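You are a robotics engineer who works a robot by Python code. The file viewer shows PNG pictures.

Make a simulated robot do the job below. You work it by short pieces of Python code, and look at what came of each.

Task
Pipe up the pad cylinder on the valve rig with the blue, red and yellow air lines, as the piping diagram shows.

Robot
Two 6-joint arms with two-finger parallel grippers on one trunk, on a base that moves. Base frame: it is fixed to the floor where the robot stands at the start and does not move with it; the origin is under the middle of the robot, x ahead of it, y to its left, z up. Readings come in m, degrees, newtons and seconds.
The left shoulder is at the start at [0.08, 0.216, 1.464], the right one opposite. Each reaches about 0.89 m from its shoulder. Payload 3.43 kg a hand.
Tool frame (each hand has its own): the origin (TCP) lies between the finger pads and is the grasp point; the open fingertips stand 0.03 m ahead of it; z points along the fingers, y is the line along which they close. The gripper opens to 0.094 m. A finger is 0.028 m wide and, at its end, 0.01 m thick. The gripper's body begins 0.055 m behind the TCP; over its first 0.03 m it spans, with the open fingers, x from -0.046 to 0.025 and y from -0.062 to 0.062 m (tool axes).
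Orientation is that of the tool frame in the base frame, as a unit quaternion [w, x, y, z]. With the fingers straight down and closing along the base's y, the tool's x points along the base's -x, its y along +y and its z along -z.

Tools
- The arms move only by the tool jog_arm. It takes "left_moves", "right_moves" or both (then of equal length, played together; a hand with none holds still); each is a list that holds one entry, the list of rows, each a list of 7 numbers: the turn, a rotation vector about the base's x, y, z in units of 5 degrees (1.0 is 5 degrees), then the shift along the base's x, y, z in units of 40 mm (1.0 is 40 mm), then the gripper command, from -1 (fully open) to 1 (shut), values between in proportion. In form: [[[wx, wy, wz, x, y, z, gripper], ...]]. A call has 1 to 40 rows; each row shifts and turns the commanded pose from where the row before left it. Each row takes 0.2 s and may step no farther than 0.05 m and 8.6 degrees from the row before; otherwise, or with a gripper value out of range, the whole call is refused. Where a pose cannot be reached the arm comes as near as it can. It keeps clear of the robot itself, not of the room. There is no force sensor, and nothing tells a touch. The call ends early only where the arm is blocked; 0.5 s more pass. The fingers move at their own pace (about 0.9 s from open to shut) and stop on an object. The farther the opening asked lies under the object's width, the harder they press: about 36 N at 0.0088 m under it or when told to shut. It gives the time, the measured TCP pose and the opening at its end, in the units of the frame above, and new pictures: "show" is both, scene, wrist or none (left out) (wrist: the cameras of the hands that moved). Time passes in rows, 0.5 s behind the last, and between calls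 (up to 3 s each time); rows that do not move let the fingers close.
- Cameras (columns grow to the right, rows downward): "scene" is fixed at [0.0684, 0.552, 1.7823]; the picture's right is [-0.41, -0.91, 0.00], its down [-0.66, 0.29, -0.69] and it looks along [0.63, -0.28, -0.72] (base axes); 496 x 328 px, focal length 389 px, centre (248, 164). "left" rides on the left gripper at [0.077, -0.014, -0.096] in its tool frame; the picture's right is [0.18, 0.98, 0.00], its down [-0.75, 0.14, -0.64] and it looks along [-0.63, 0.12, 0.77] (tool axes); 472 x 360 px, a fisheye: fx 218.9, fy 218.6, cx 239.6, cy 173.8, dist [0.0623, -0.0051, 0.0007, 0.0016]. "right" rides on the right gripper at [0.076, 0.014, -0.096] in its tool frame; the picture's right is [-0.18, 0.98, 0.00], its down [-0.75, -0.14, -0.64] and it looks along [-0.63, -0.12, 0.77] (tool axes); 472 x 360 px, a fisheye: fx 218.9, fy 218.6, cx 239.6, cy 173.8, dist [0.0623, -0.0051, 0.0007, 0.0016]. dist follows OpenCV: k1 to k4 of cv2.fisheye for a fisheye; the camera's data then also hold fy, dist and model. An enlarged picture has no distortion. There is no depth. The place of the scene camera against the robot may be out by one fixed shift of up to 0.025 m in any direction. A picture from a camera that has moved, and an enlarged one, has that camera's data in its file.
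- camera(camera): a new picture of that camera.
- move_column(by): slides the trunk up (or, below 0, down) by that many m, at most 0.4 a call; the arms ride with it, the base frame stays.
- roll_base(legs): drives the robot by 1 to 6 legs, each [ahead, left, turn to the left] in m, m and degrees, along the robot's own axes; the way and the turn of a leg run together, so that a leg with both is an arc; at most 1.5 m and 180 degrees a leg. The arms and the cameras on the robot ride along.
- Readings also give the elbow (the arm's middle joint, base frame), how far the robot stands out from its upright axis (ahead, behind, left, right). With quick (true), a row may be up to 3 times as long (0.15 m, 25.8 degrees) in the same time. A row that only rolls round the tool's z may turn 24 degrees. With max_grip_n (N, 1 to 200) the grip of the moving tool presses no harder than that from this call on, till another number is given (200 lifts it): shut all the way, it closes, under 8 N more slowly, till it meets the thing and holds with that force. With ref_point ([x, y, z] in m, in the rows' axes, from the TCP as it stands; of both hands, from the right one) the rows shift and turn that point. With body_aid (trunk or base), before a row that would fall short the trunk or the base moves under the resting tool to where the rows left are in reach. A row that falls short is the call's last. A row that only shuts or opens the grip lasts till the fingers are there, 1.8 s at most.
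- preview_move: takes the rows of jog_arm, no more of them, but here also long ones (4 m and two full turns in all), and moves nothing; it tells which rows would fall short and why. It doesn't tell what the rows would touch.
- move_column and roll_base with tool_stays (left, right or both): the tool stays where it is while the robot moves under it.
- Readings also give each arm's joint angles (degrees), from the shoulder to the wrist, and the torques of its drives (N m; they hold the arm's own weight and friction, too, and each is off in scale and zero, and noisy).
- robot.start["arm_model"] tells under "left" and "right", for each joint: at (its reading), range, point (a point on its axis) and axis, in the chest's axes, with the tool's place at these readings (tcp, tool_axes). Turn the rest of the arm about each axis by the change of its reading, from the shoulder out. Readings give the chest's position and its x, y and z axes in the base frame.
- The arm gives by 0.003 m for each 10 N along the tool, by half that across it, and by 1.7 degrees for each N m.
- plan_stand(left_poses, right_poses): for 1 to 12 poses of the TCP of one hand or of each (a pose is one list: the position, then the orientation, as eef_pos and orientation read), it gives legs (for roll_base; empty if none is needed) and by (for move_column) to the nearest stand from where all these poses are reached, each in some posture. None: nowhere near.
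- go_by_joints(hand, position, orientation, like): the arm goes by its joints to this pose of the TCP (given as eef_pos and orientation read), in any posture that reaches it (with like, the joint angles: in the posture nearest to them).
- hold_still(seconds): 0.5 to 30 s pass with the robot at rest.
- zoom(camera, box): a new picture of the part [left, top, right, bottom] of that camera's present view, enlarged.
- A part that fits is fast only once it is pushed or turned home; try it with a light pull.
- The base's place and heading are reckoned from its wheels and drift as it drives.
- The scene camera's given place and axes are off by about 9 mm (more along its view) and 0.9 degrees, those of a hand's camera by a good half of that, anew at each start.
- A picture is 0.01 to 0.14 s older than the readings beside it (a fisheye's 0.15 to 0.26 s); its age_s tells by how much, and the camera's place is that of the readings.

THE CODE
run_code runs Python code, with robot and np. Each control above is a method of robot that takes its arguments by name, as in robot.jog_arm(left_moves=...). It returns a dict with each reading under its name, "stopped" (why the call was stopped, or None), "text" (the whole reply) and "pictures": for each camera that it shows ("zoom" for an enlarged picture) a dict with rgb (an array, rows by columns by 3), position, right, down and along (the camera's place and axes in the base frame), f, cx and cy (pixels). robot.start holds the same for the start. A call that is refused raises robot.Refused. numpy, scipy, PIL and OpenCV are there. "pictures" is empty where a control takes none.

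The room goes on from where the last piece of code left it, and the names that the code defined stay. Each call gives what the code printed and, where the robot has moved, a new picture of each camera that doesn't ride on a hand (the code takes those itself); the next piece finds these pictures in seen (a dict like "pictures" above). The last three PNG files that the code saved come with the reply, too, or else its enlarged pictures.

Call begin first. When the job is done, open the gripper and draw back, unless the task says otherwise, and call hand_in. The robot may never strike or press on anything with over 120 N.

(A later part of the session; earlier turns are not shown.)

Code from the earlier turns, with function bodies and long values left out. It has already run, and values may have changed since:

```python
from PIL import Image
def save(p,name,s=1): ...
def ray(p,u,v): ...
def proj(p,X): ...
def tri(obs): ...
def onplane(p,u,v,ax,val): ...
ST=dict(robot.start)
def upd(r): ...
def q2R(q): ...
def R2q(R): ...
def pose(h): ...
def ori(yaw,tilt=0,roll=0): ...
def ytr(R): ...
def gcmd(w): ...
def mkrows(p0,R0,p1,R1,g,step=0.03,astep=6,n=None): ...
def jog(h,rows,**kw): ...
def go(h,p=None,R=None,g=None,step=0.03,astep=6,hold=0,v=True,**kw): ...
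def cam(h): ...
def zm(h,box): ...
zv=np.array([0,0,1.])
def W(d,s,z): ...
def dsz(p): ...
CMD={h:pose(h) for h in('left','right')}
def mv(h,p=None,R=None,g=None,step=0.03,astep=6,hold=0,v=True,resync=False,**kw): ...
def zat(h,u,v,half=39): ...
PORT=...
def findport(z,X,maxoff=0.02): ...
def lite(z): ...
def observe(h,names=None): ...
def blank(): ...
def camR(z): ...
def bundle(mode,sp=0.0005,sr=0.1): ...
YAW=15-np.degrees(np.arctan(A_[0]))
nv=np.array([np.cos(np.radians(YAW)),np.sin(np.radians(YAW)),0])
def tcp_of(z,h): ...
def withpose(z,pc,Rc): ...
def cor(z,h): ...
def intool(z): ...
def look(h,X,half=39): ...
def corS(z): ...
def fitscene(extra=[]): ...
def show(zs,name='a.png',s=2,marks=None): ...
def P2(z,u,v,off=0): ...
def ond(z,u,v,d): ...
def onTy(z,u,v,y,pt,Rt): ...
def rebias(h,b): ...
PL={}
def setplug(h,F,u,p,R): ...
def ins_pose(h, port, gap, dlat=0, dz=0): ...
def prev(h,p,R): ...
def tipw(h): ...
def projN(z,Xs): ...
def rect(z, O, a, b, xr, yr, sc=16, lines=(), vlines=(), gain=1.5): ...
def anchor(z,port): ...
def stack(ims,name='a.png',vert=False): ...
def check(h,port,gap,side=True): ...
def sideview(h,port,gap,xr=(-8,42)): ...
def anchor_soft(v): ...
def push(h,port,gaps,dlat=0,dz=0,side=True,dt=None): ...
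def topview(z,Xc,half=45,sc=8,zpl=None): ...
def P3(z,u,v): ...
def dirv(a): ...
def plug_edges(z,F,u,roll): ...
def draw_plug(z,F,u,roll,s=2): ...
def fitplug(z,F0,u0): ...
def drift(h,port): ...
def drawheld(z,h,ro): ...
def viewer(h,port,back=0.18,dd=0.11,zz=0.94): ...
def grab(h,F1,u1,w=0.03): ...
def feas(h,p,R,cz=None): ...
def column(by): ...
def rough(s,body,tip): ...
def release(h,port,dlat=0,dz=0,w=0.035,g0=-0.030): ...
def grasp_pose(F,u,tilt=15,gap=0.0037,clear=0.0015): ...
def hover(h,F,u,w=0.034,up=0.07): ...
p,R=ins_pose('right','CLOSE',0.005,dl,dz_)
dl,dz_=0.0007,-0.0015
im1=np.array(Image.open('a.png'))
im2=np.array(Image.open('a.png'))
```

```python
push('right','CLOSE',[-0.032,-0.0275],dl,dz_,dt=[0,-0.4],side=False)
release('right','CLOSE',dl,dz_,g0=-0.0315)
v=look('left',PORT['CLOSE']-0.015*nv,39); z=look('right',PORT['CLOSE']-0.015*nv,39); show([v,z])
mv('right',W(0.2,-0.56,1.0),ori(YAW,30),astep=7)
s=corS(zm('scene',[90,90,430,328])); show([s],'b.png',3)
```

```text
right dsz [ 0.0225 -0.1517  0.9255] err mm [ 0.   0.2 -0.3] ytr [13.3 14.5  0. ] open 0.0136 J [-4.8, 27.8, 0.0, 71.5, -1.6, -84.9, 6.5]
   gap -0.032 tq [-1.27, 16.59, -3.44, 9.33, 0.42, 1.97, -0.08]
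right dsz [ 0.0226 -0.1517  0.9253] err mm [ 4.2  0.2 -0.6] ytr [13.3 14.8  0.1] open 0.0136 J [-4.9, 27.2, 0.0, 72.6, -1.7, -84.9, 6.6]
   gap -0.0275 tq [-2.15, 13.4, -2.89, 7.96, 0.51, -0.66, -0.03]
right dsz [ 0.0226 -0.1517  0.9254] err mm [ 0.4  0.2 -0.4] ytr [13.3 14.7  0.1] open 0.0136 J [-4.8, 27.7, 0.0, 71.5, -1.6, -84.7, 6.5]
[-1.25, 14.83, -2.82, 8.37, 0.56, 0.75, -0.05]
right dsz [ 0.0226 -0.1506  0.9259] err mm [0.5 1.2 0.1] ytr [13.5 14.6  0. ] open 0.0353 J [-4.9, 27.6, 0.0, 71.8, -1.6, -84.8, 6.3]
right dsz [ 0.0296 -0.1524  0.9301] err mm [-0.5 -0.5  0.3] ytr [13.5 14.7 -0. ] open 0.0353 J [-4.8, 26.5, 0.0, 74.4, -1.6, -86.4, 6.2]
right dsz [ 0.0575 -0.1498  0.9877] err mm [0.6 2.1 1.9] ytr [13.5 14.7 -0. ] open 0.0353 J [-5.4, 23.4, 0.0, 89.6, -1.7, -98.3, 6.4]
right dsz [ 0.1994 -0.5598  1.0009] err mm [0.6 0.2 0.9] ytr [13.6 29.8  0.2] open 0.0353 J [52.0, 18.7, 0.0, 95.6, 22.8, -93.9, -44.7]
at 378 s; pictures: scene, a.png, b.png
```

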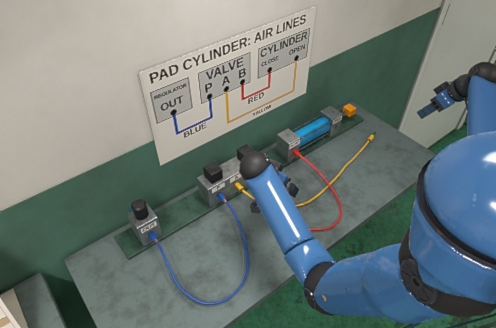

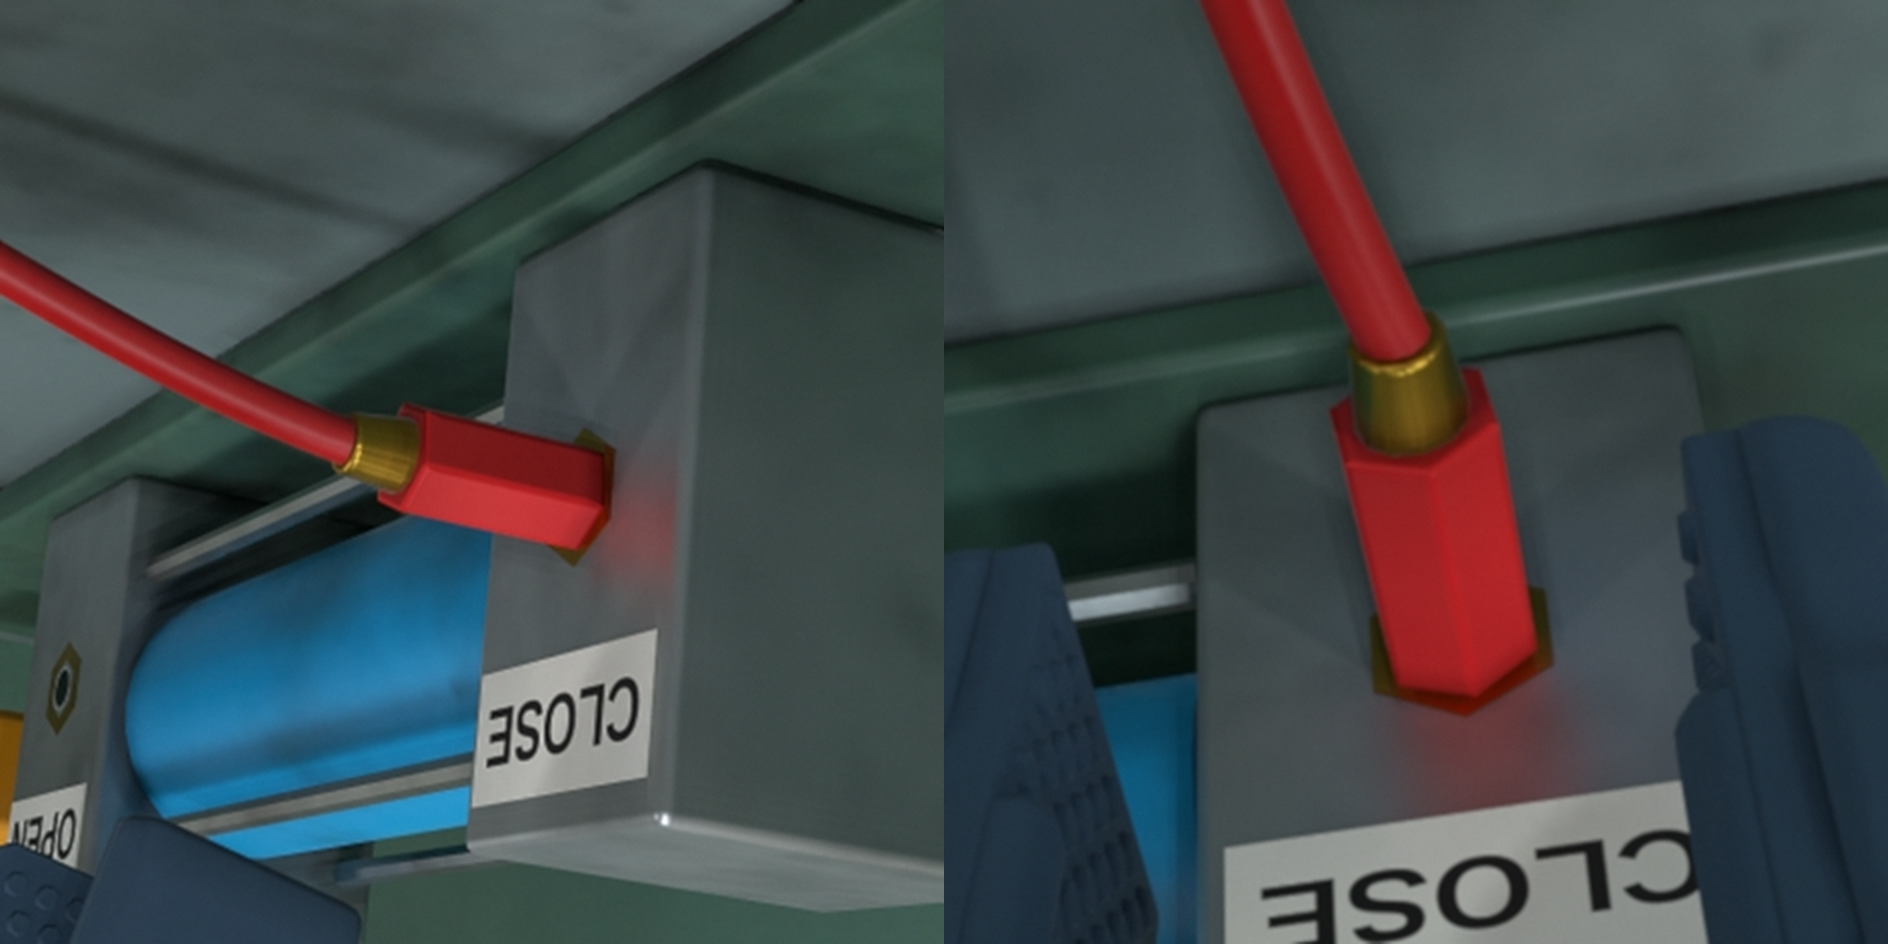

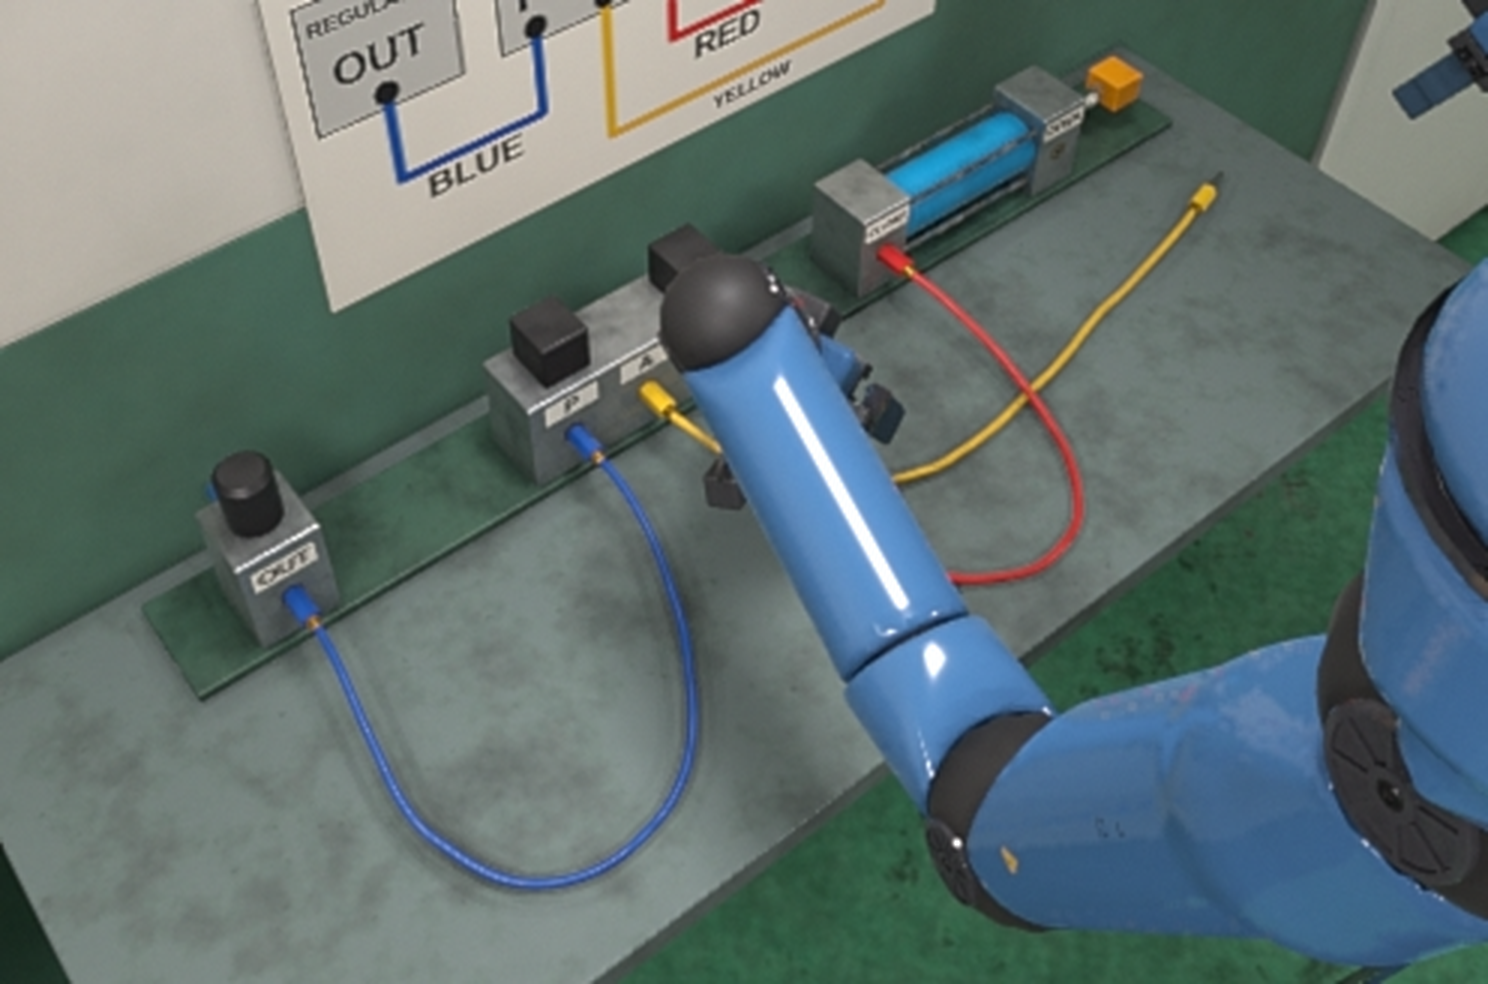

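```python
F,u=rough(s,(1204,197),(1222,174))
u=dirv(-62)
F1,u1,ro=hover('right',F,u)
```

```text
body [ 0.0865 -0.4503  0.858 ] yaw -61.014030882766875
right dsz [ 0.0919 -0.4381  0.9555] err mm [-0.6 -1.4  0.4] ytr [-61.9  14.9   0.1] open 0.0344 J [21.5, 27.7, 0.0, 76.7, -12.2, -95.6, 53.4]
right dsz [ 0.0902 -0.4368  0.9188] err mm [ 1.2 -0.1 -1.3] ytr [-61.9  14.9   0.1] open 0.0344 J [21.4, 27.4, 0.0, 71.0, -12.2, -89.7, 54.7]
fit [np.float64(-1.242), np.float64(-1.242), np.float64(-1.242), np.float64(-1.242), np.float64(-1.241)] F [ 0.0868 -0.4573  0.858 ] yaw -60.5 roll -26.4 shift [-3.9 -0.8]
at 382 s; pictures: scene, a.png, b.png
```

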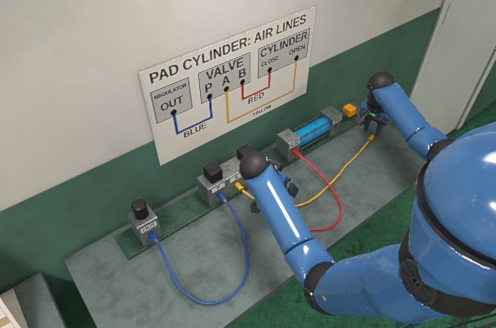

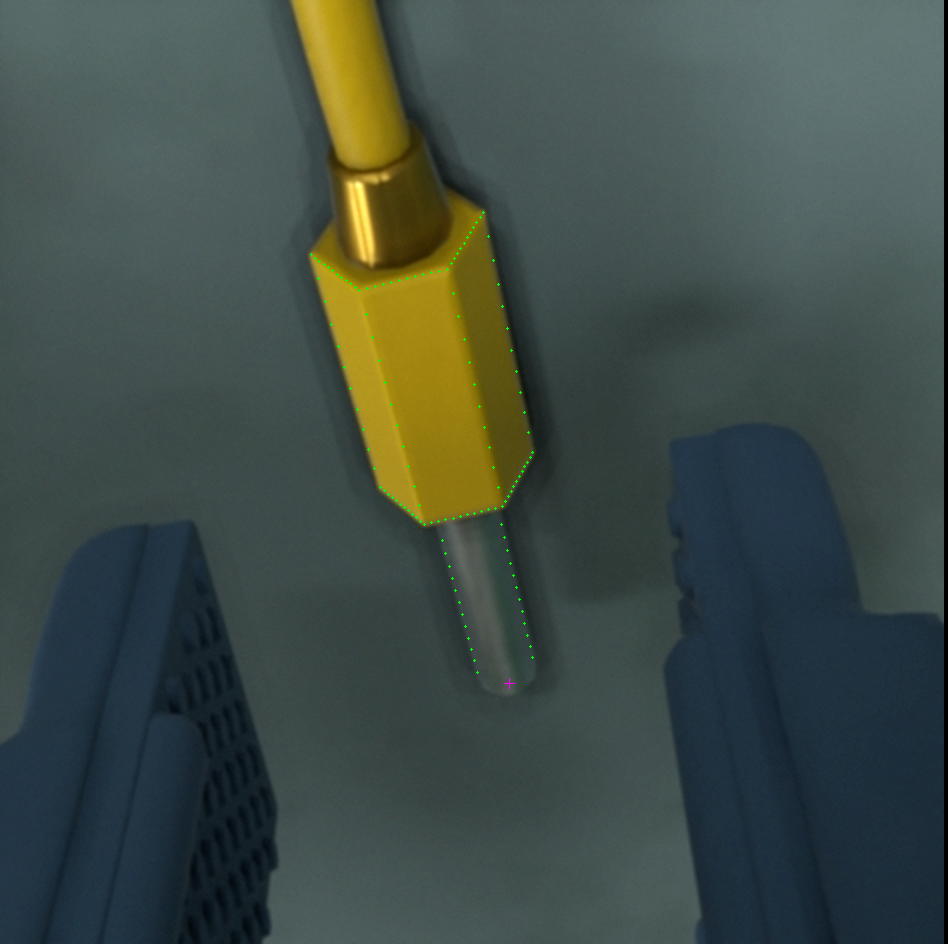

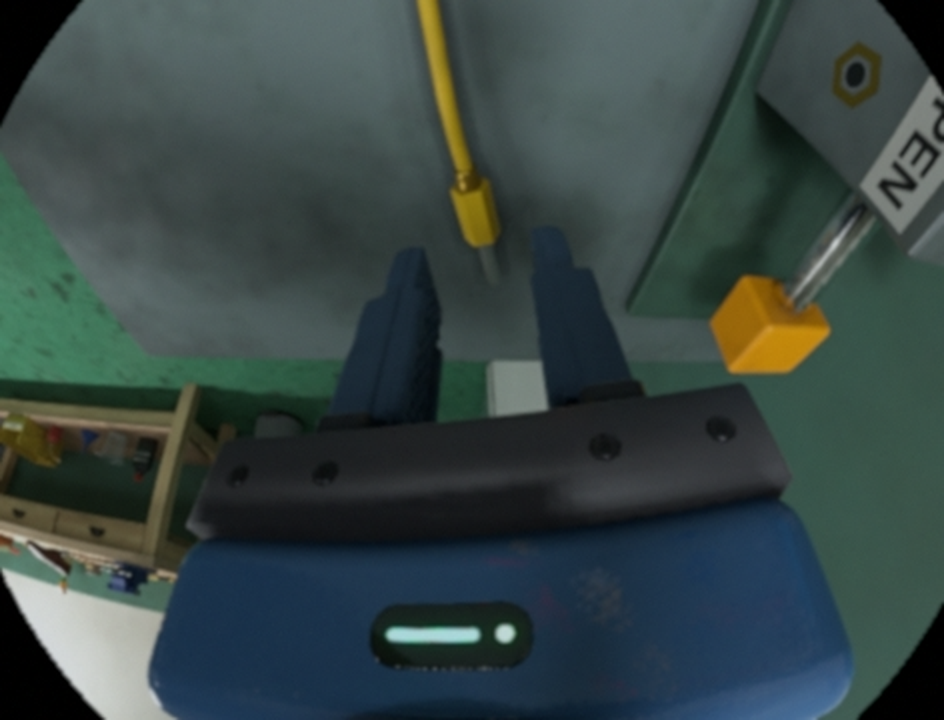

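```python
grab('right',F1,u1); PL['right']['F'][1]=0.0005
mv('right',CMD['right'][0]+0.025*zv,step=0.007)
mv('right',W(0.09,-0.40,0.945),ori(YAW-45,15),step=0.01,astep=4)
p,R=ins_pose('right','OPEN',0.025)
mv('right',p+0.015*zv,R,step=0.01,astep=4)
mv('right',p,R,step=0.01,hold=2)
s2=corS(zm('scene',[150,90,450,290])); show([s2],'b.png',2)
p1,R1=viewer('left','OPEN',back=0.17,zz=0.957); print(feas('left',p1,R1))
mv('left',(CMD['left'][0]+p1)/2+0.012*zv,R1); mv('left',p1,R1,hold=2)
p,R=ins_pose('right','OPEN',0.007); mv('right',p,R,step=0.005,hold=3)
im=Image.open('a.png'); im.save('c.png')
check('right','OPEN',0.007)
```

```text
right dsz [ 0.093  -0.4344  0.8961] err mm [ 0.8 -1.2 -1. ] ytr [-60.6  14.9  -0.1] open 0.0303 J [21.3, 26.5, 0.0, 68.2, -12.0, -85.9, 54.2]
fit [np.float64(-1.208), np.float64(-1.208), np.float64(-1.208), np.float64(-1.208), np.float64(-1.208)] F [ 0.0854 -0.4592  0.858 ] yaw -60.5 roll -26.6 shift [2.3 0.9]
right dsz [ 0.091  -0.4348  0.8845] err mm [ 1.8 -0.4 -0.1] ytr [-60.6  14.9  -0.1] open 0.0303 J [21.3, 27.1, 0.0, 65.1, -12.1, -83.4, 54.8]
right dsz [ 0.0921 -0.4334  0.8841] err mm [ 0.7  1.  -0.5] ytr [-60.6  14.9  -0.1] open 0.0121 J [21.3, 26.9, 0.0, 65.3, -12.1, -83.5, 54.8]
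plug in tool [-0.0177  0.      0.032 ] [-0.9662  0.      0.2578]
right dsz [ 0.0909 -0.4346  0.9099] err mm [ 2.  -0.1  0.3] ytr [-60.6  14.9  -0.1] open 0.0121 J [21.3, 26.8, 0.0, 70.0, -12.0, -88.0, 53.8]
right dsz [ 0.088  -0.4006  0.9452] err mm [ 2.  -0.6  0.2] ytr [-31.4  14.6   0.2] open 0.0121 J [19.8, 22.9, 0.0, 82.6, -6.3, -92.2, 25.7]
right dsz [ 0.0789 -0.3525  0.9425] err mm [ 1.4 -0.6 -0.2] ytr [13.6 15.1  0.2] open 0.0121 J [18.9, 21.2, 0.0, 84.7, 4.6, -91.6, -16.6]
right dsz [ 0.0806 -0.3511  0.9257] err mm [-0.2  0.7 -2. ] ytr [13.5 15.1  0.2] open 0.0121 J [18.8, 20.7, 0.0, 82.7, 4.6, -89.0, -16.6]
(0.614, 63.8)
left dsz [ 0.1091 -0.0808  0.9717] err mm [0.9 0.9 2.7] ytr [-58.6  35.    0.4] open 0.0942 J [-24.2, 23.5, 0.0, 81.0, 26.0, -80.8, -48.4]
left dsz [ 0.1088 -0.1824  0.9577] err mm [ 1.2 -1.   0.7] ytr [-58.7  35.    0.3] open 0.0942 J [-34.1, 32.0, 0.0, 64.8, 22.7, -69.8, -42.5]
right dsz [ 0.0619 -0.3527  0.9262] err mm [ 0.4 -0.9 -1.5] ytr [13.5 15.1  0.2] open 0.0121 J [18.3, 23.7, 0.0, 78.2, 4.5, -87.5, -16.3]
anchor shift mm [0.6 0.5 0.1]
at 397 s; pictures: scene, b.png, c.png, a.png
```

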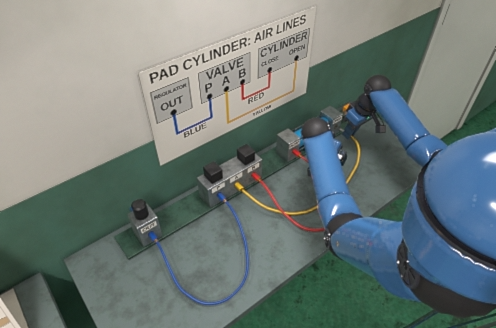

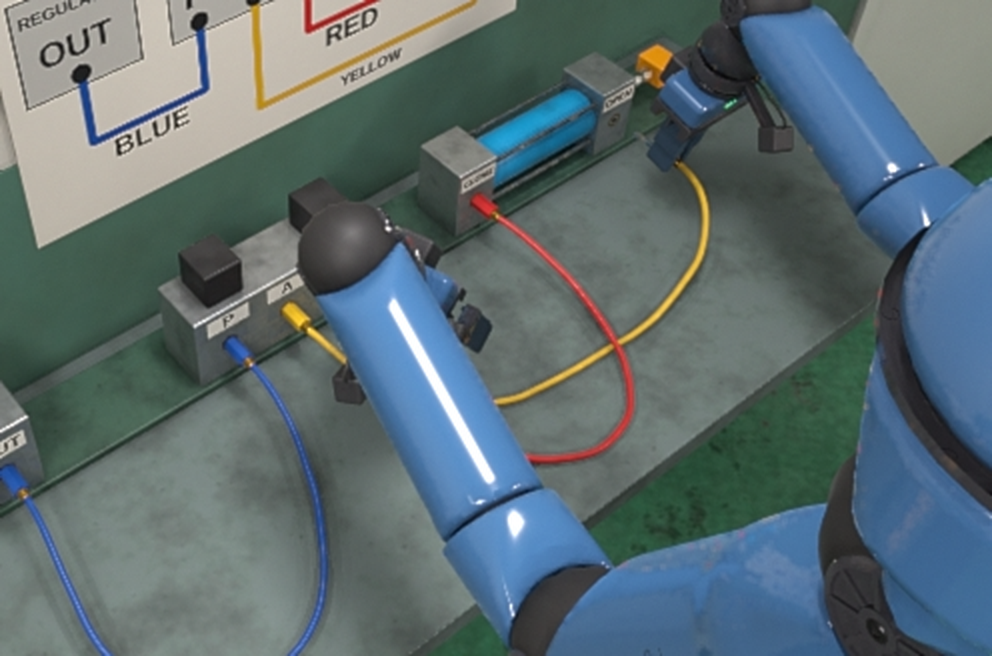

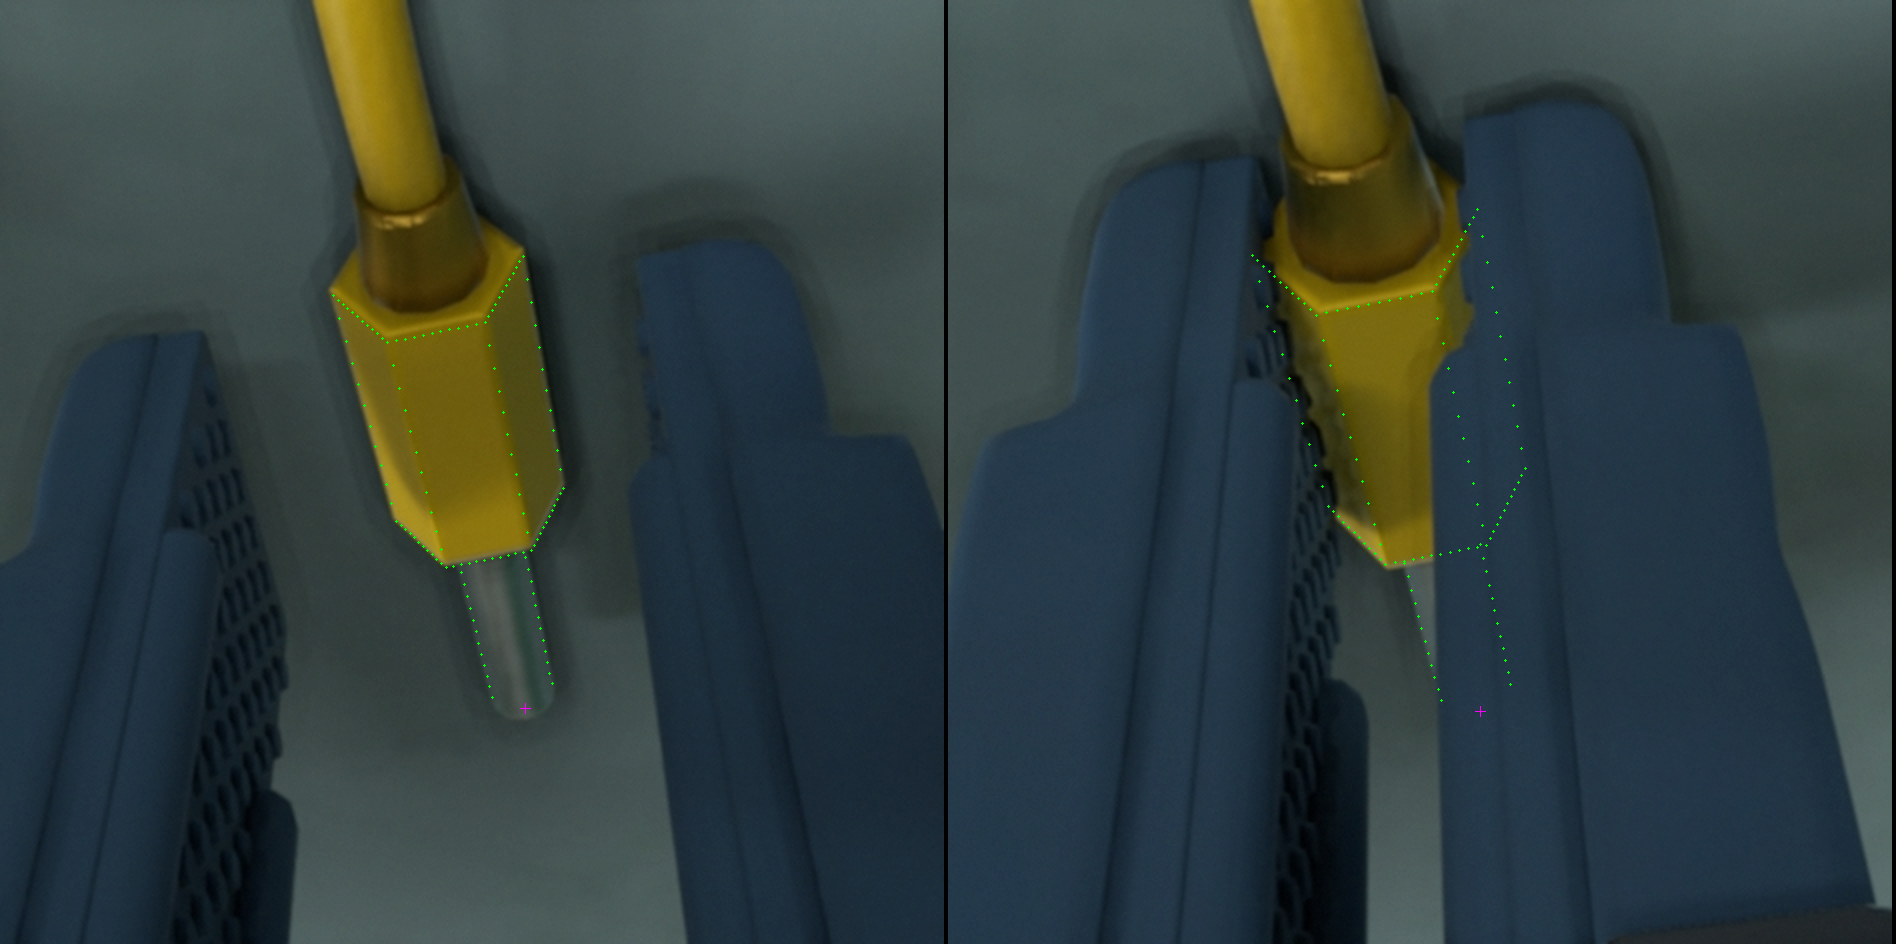

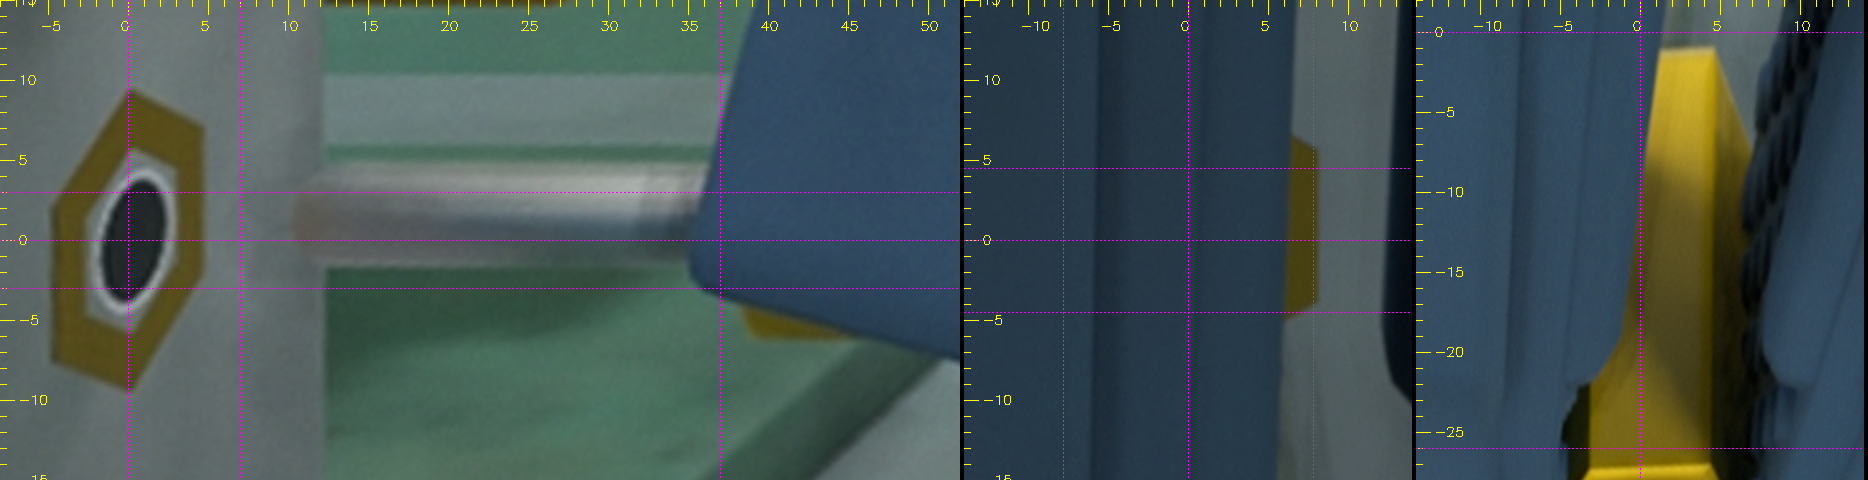

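```python
dl,dz_=0.0005,-0.0011
p,R=ins_pose('right','OPEN',0.004,dl,dz_); mv('right',p,R,step=0.002,hold=3)
check('right','OPEN',0.004); print(ST['right_joint torques'])
```

```text
right dsz [ 0.0605 -0.3529  0.9254] err mm [-1.2 -1.5 -1.2] ytr [13.5 15.1  0.2] open 0.0121 J [18.1, 24.2, 0.0, 77.2, 4.4, -86.9, -16.1]
anchor shift mm [0.4 0.3 0.2]
[-1.29, 13.59, -3.01, 9.41, 0.44, 0.76, -0.08]
at 398 s; pictures: scene, a.png
```

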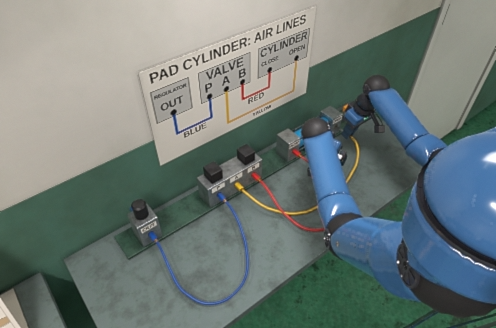

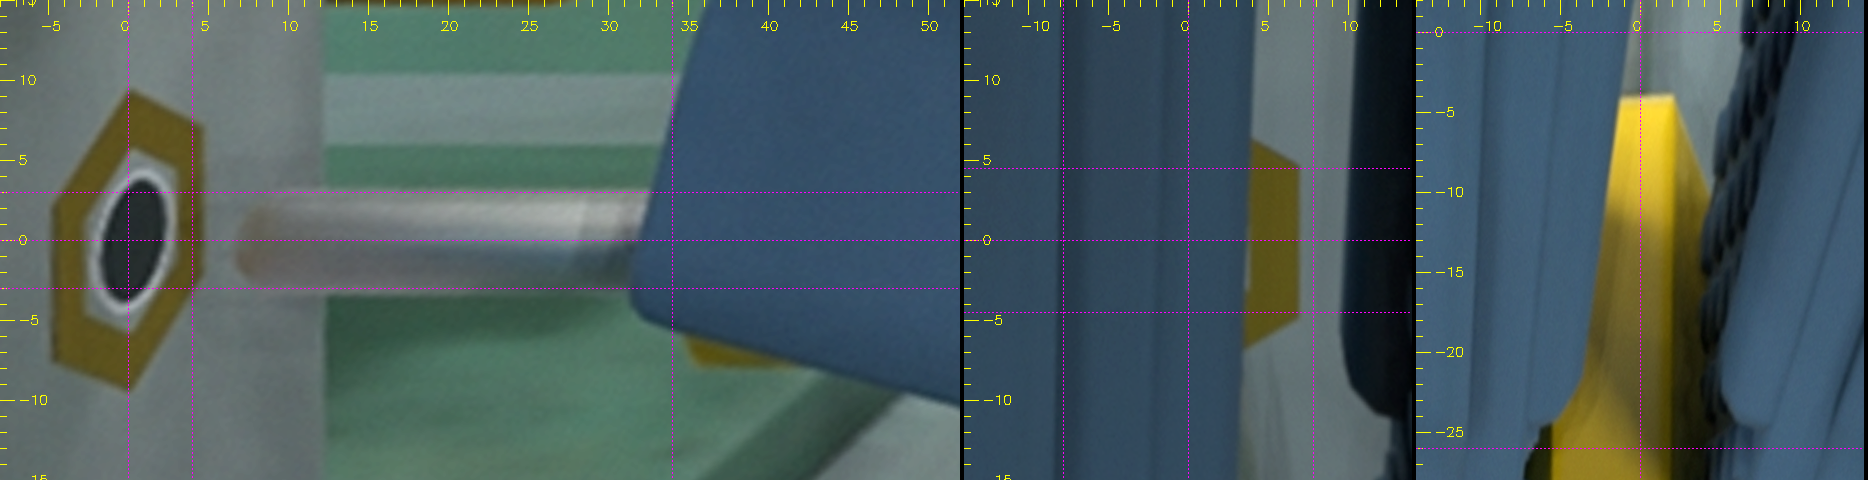

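```python
push('right','OPEN',[-0.001,-0.007,-0.015],dl,dz_)
```

```text
right dsz [ 0.0537 -0.3517  0.9241] err mm [ 0.7 -0.4 -2.5] ytr [13.5 15.1  0.2] open 0.0121 J [18.0, 24.8, 0.0, 76.1, 4.4, -86.5, -16.0]
   gap -0.001 tq [-1.01, 14.31, -2.71, 9.01, 0.47, 0.88, -0.1]
right dsz [ 0.0477 -0.3511  0.9261] err mm [ 0.7  0.2 -0.5] ytr [13.5 14.9  0.2] open 0.0121 J [17.7, 26.0, 0.0, 74.4, 4.3, -86.0, -15.8]
   gap -0.007 tq [-1.65, 15.28, -3.07, 9.33, 0.45, 0.88, -0.09]
right dsz [ 0.0407 -0.3522  0.9259] err mm [-0.4 -0.8 -0.7] ytr [13.5 15.1  0.2] open 0.0121 J [17.5, 27.3, 0.0, 72.1, 4.2, -85.1, -15.6]
   gap -0.015 tq [-1.84, 15.54, -2.71, 8.61, 0.58, 1.38, -0.01]
at 402 s; pictures: scene, a.png
```

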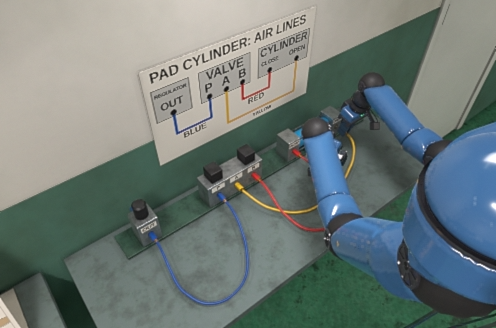

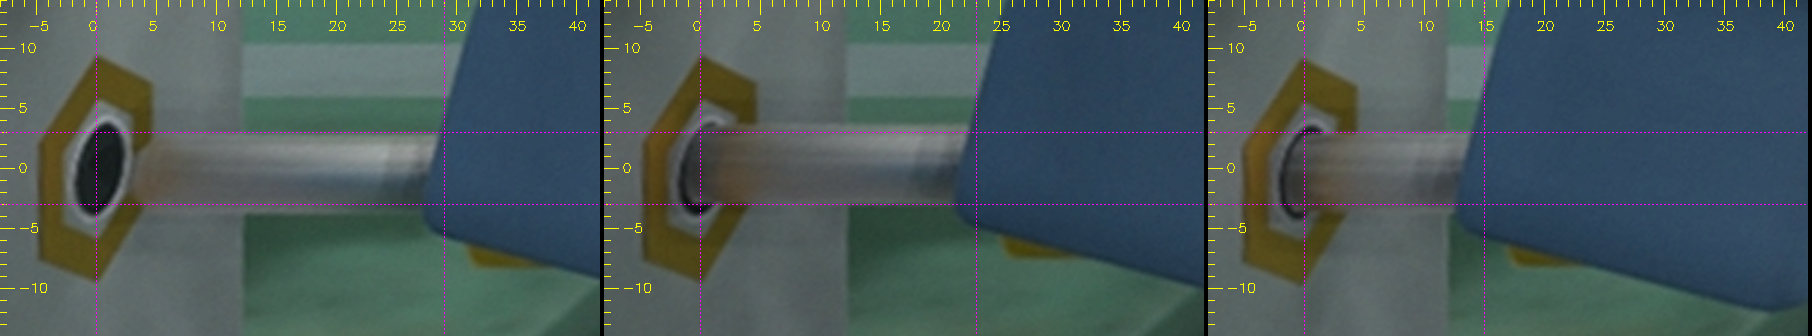

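```python
push('right','OPEN',[-0.023,-0.031,-0.037],dl,dz_,dt=[0.1,0.6,0.9]); im1=np.array(Image.open('a.png'))
push('right','OPEN',[-0.040,-0.0425,-0.045],dl,dz_,dt=[1.0,1.2,1.5]); im2=np.array(Image.open('a.png'))
stack([im1,im2],vert=True)
```

```text
right dsz [ 0.0346 -0.3512  0.9253] err mm [-2.2  0.2 -1.2] ytr [13.3 14.8  0.1] open 0.0121 J [17.3, 28.6, 0.0, 70.0, 4.1, -84.3, -15.4]
   gap -0.023 tq [-2.07, 16.59, -2.93, 8.98, 0.75, 1.92, -0.05]
right dsz [ 0.0268 -0.3513  0.9252] err mm [-2.2  0.  -1.1] ytr [13.4 14.5  0. ] open 0.0121 J [17.0, 30.0, 0.0, 67.7, 3.9, -83.8, -15.3]
   gap -0.031 tq [-2.55, 18.47, -2.8, 10.13, 1.01, 3.49, -0.06]
right dsz [ 0.0231 -0.3522  0.9261] err mm [-4.4 -0.9 -0. ] ytr [13.6 14.9  0.1] open 0.0121 J [16.9, 30.7, 0.0, 66.4, 3.9, -82.9, -15.2]
   gap -0.037 tq [-2.61, 19.0, -3.1, 10.7, 1.25, 3.62, -0.03]
right dsz [ 0.0201 -0.3496  0.9258] err mm [-4.3  1.7 -0.3] ytr [13.7 14.8  0.2] open 0.0121 J [16.8, 31.2, 0.0, 65.6, 3.9, -82.6, -15.2]
   gap -0.04 tq [-3.26, 20.76, -3.17, 10.93, 1.21, 4.22, 0.0]
right dsz [ 0.0203 -0.3497  0.9256] err mm [-6.9  1.6 -0.4] ytr [13.5 15.1  0.2] open 0.0121 J [16.8, 31.2, 0.0, 65.4, 4.1, -82.2, -15.2]
   gap -0.0425 tq [-3.62, 21.79, -2.84, 11.28, 1.6, 5.46, -0.01]
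right dsz [ 0.0202 -0.3497  0.9257] err mm [-9.1  1.6 -0.2] ytr [13.5 14.9  0.2] open 0.0121 J [16.8, 31.6, 0.0, 64.5, 4.1, -82.1, -15.2]
   gap -0.045 tq [-4.03, 24.48, -3.3, 11.75, 1.76, 7.19, 0.07]
at 407 s; pictures: scene, a.png
```

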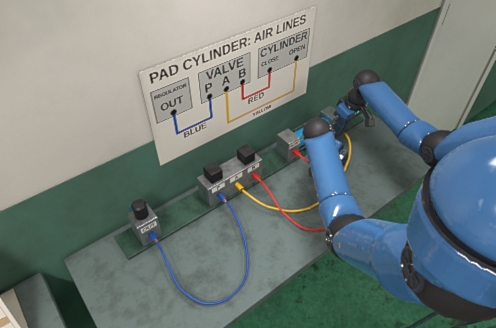

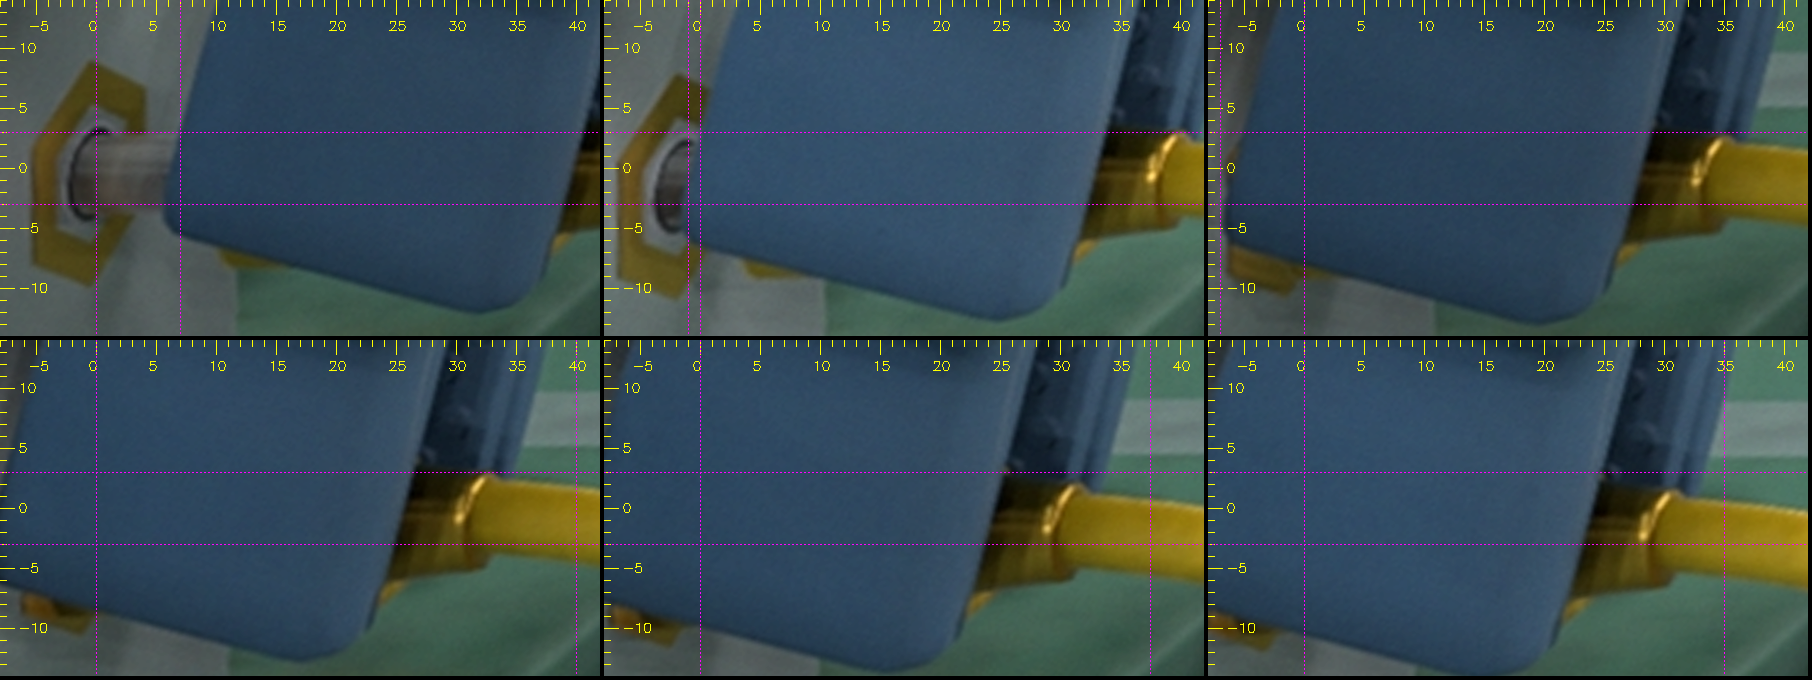

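```python
push('right','OPEN',[-0.0345,-0.030],dl,dz_,dt=[0,-0.4],side=False)
release('right','OPEN',dl,dz_,g0=-0.0337)
v=look('left',PORT['OPEN']-0.015*nv,39); z=look('right',PORT['OPEN']-0.015*nv,39); show([v,z])
```

```text
right dsz [ 0.0201 -0.3495  0.9258] err mm [ 0.7  1.8 -0.8] ytr [13.4 14.7 -0.3] open 0.0121 J [16.8, 30.8, 0.0, 66.4, 3.6, -83.0, -15.1]
   gap -0.0345 tq [-2.67, 16.15, -2.84, 9.4, 0.87, 1.32, -0.02]
right dsz [ 0.0202 -0.3494  0.9258] err mm [ 5.   1.9 -0.9] ytr [13.2 14.7 -0.1] open 0.0121 J [16.8, 30.4, 0.0, 67.3, 3.7, -83.3, -14.9]
   gap -0.03 tq [-2.21, 13.06, -2.9, 8.08, 0.66, -1.16, -0.06]
right dsz [ 0.0202 -0.3495  0.9259] err mm [ 1.4  1.8 -0.7] ytr [13.4 14.8 -0.1] open 0.0121 J [16.7, 30.8, 0.0, 66.5, 3.6, -83.1, -15.1]
[-2.6, 15.69, -3.0, 8.92, 0.88, 0.44, -0.04]
right dsz [ 0.0222 -0.3497  0.9262] err mm [-0.6  1.6 -0.4] ytr [13.5 14.9  0.2] open 0.0349 J [16.8, 30.6, 0.0, 66.8, 4.1, -83.0, -15.2]
right dsz [ 0.0285 -0.3509  0.9304] err mm [-0.8  0.4 -0.2] ytr [13.5 14.9  0.2] open 0.0349 J [17.0, 29.4, 0.0, 69.5, 4.1, -84.5, -15.3]
right dsz [ 0.0568 -0.3487  0.9853] err mm [-0.1  2.6 -1.3] ytr [13.5 14.9  0.2] open 0.0349 J [17.8, 26.1, 0.0, 85.0, 4.3, -96.8, -15.1]
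at 414 s; pictures: scene, a.png
```

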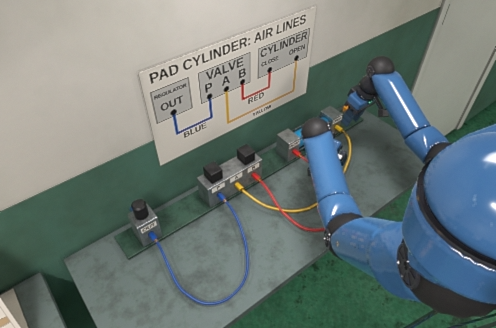

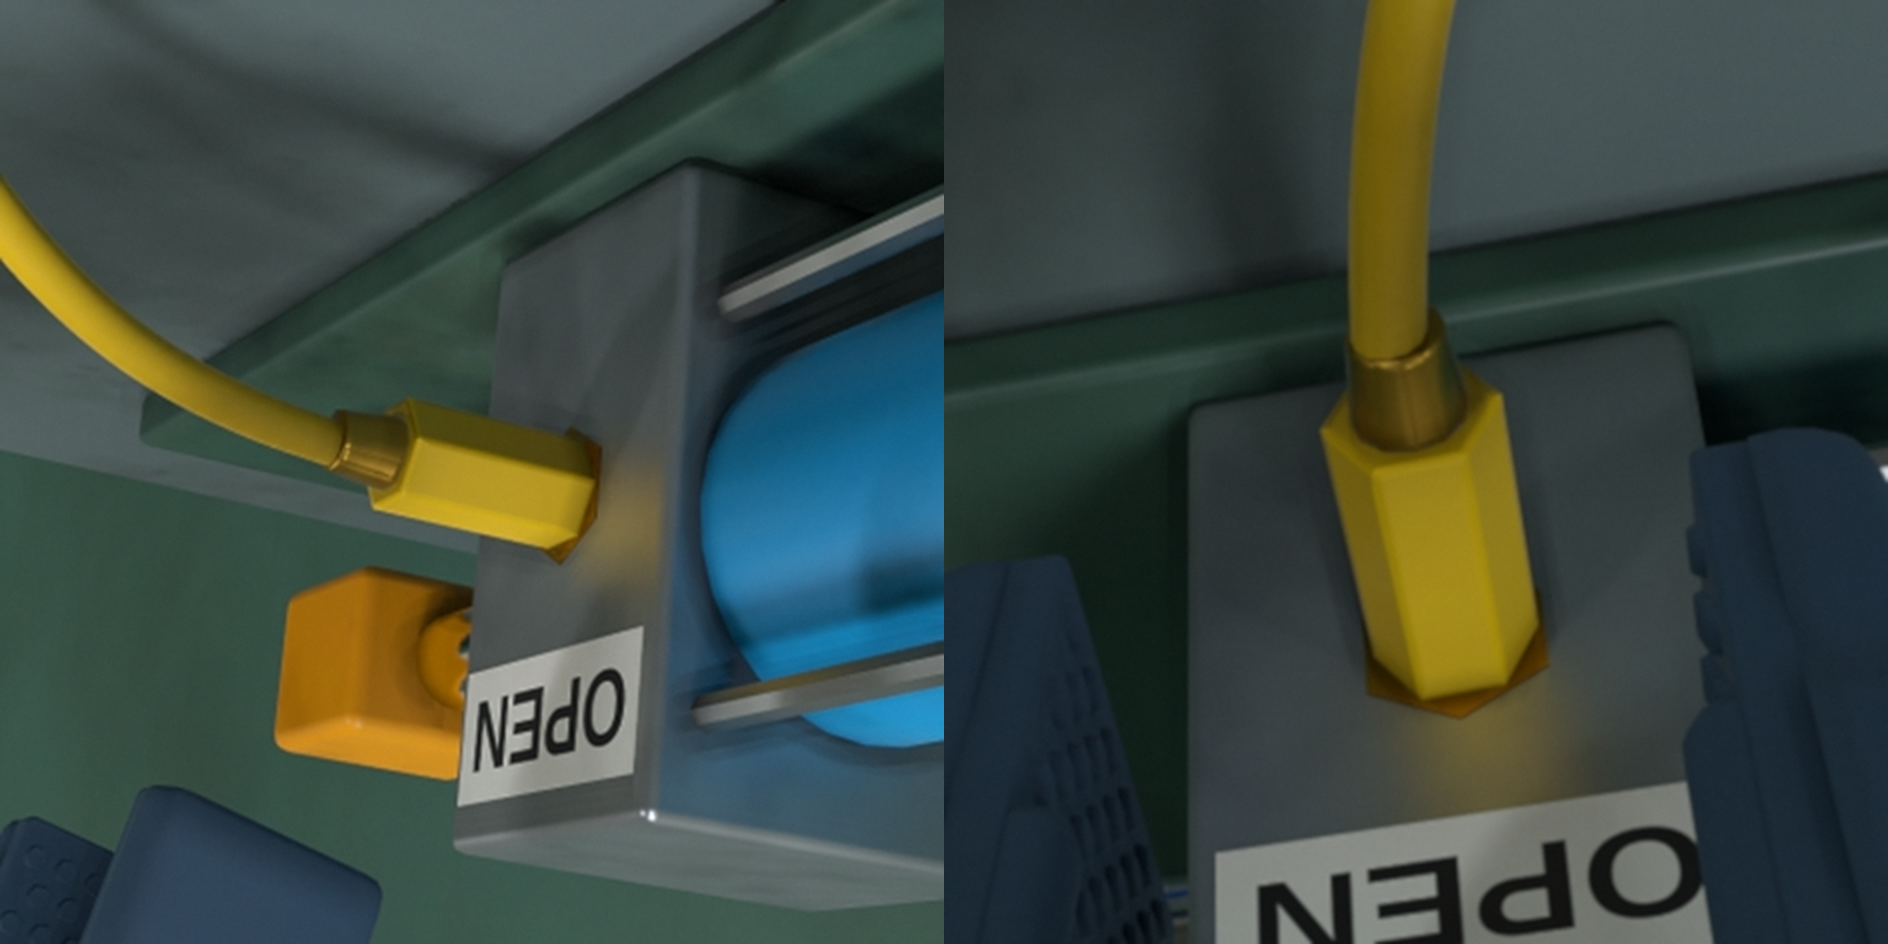

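```python
mv('right',W(0.12,-0.40,1.0),ori(YAW,25))
mv('right',W(0.24,-0.52,1.02),ori(YAW,30),g=-1)
mv('left',W(0.14,0.0,1.01),ori(YAW-45,35),astep=7)
mv('left',W(0.20,0.45,1.02),ori(YAW,32),astep=7,g=-1)
column(0.05)
r=upd(robot.roll_base(legs=[[-0.2,0,0]]))
r=upd(robot.hold_still(seconds=4)); print(r['text'])
s=zm('scene',[90,0,430,328]); show([s],'a.png',3)
zs=[look('scene',PORT[k]-0.012*nv,41) for k in('OUT','A','CLOSE','OPEN')]
show(zs[:2],'b.png'); show(zs[2:],'c.png')
```

```text
right dsz [ 0.1192 -0.3999  1.0018] err mm [0.8 0.1 1.8] ytr [13.5 24.8  0.1] open 0.0349 J [27.8, 15.4, 0.0, 102.2, 10.8, -95.0, -23.1]
right dsz [ 0.2403 -0.5193  1.0203] err mm [-0.3  0.7  0.3] ytr [13.7 29.9 -0.3] open 0.0936 J [52.6, 11.3, 0.0, 110.0, 23.2, -100.6, -42.8]
left dsz [ 0.1384 -0.0004  1.0107] err mm [ 1.6 -0.4  0.7] ytr [-31.8  34.9   0.2] open 0.0942 J [-21.5, 11.3, 0.0, 106.2, 14.1, -85.2, -22.6]
left dsz [0.1995 0.4496 1.022 ] err mm [ 0.5 -0.4  2. ] ytr [13.  31.9  0.2] open 0.0942 J [36.2, 7.8, 0.0, 114.2, 19.1, -95.5, -31.9]
left [1.5951 0.0706 1.3   ]
right [-0.261   1.5464  1.4   ]
[0.1454, 0.0388, 1.4615]
t: 429.5
left_eef_pos: [0.3145, 0.5338, 1.0715]
left_orientation: [0.273, -0.108, 0.955, 0.033]
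left_opening: 0.0942
left_joint angles: [36.1, 7.9, 0.0, 114.3, 19.0, -95.6, -31.9]
left_joint torques: [0.16, 11.25, -0.56, 6.76, 0.26, 0.56, -0.07]
left_elbow: [0.0295, 0.2812, 1.1086]
right_eef_pos: [0.502, -0.4183, 1.0706]
right_orientation: [0.256, -0.116, 0.959, 0.029]
right_opening: 0.0936
right_joint angles: [52.6, 11.4, 0.0, 110.2, 23.2, -100.8, -42.7]
right_joint torques: [-1.06, 10.25, -3.17, 8.53, 0.69, 0.94, -0.04]
right_elbow: [0.1743, -0.2678, 1.1148]
trunk travel left (down, up): [-0.794, 0.046]
robot x, y, heading: [-0.0467, -0.0181, 14.9]
stands out: [0.521, 0.37, 0.497, 0.597]
chest position: [-0.0464, -0.0129, 1.463]
chest axes: [[0.9654, 0.2606, -0.0002], [-0.2606, 0.9654, 0.0], [0.0002, 0.0, 1.0]]
at 430 s; pictures: scene, a.png, b.png, c.png
```

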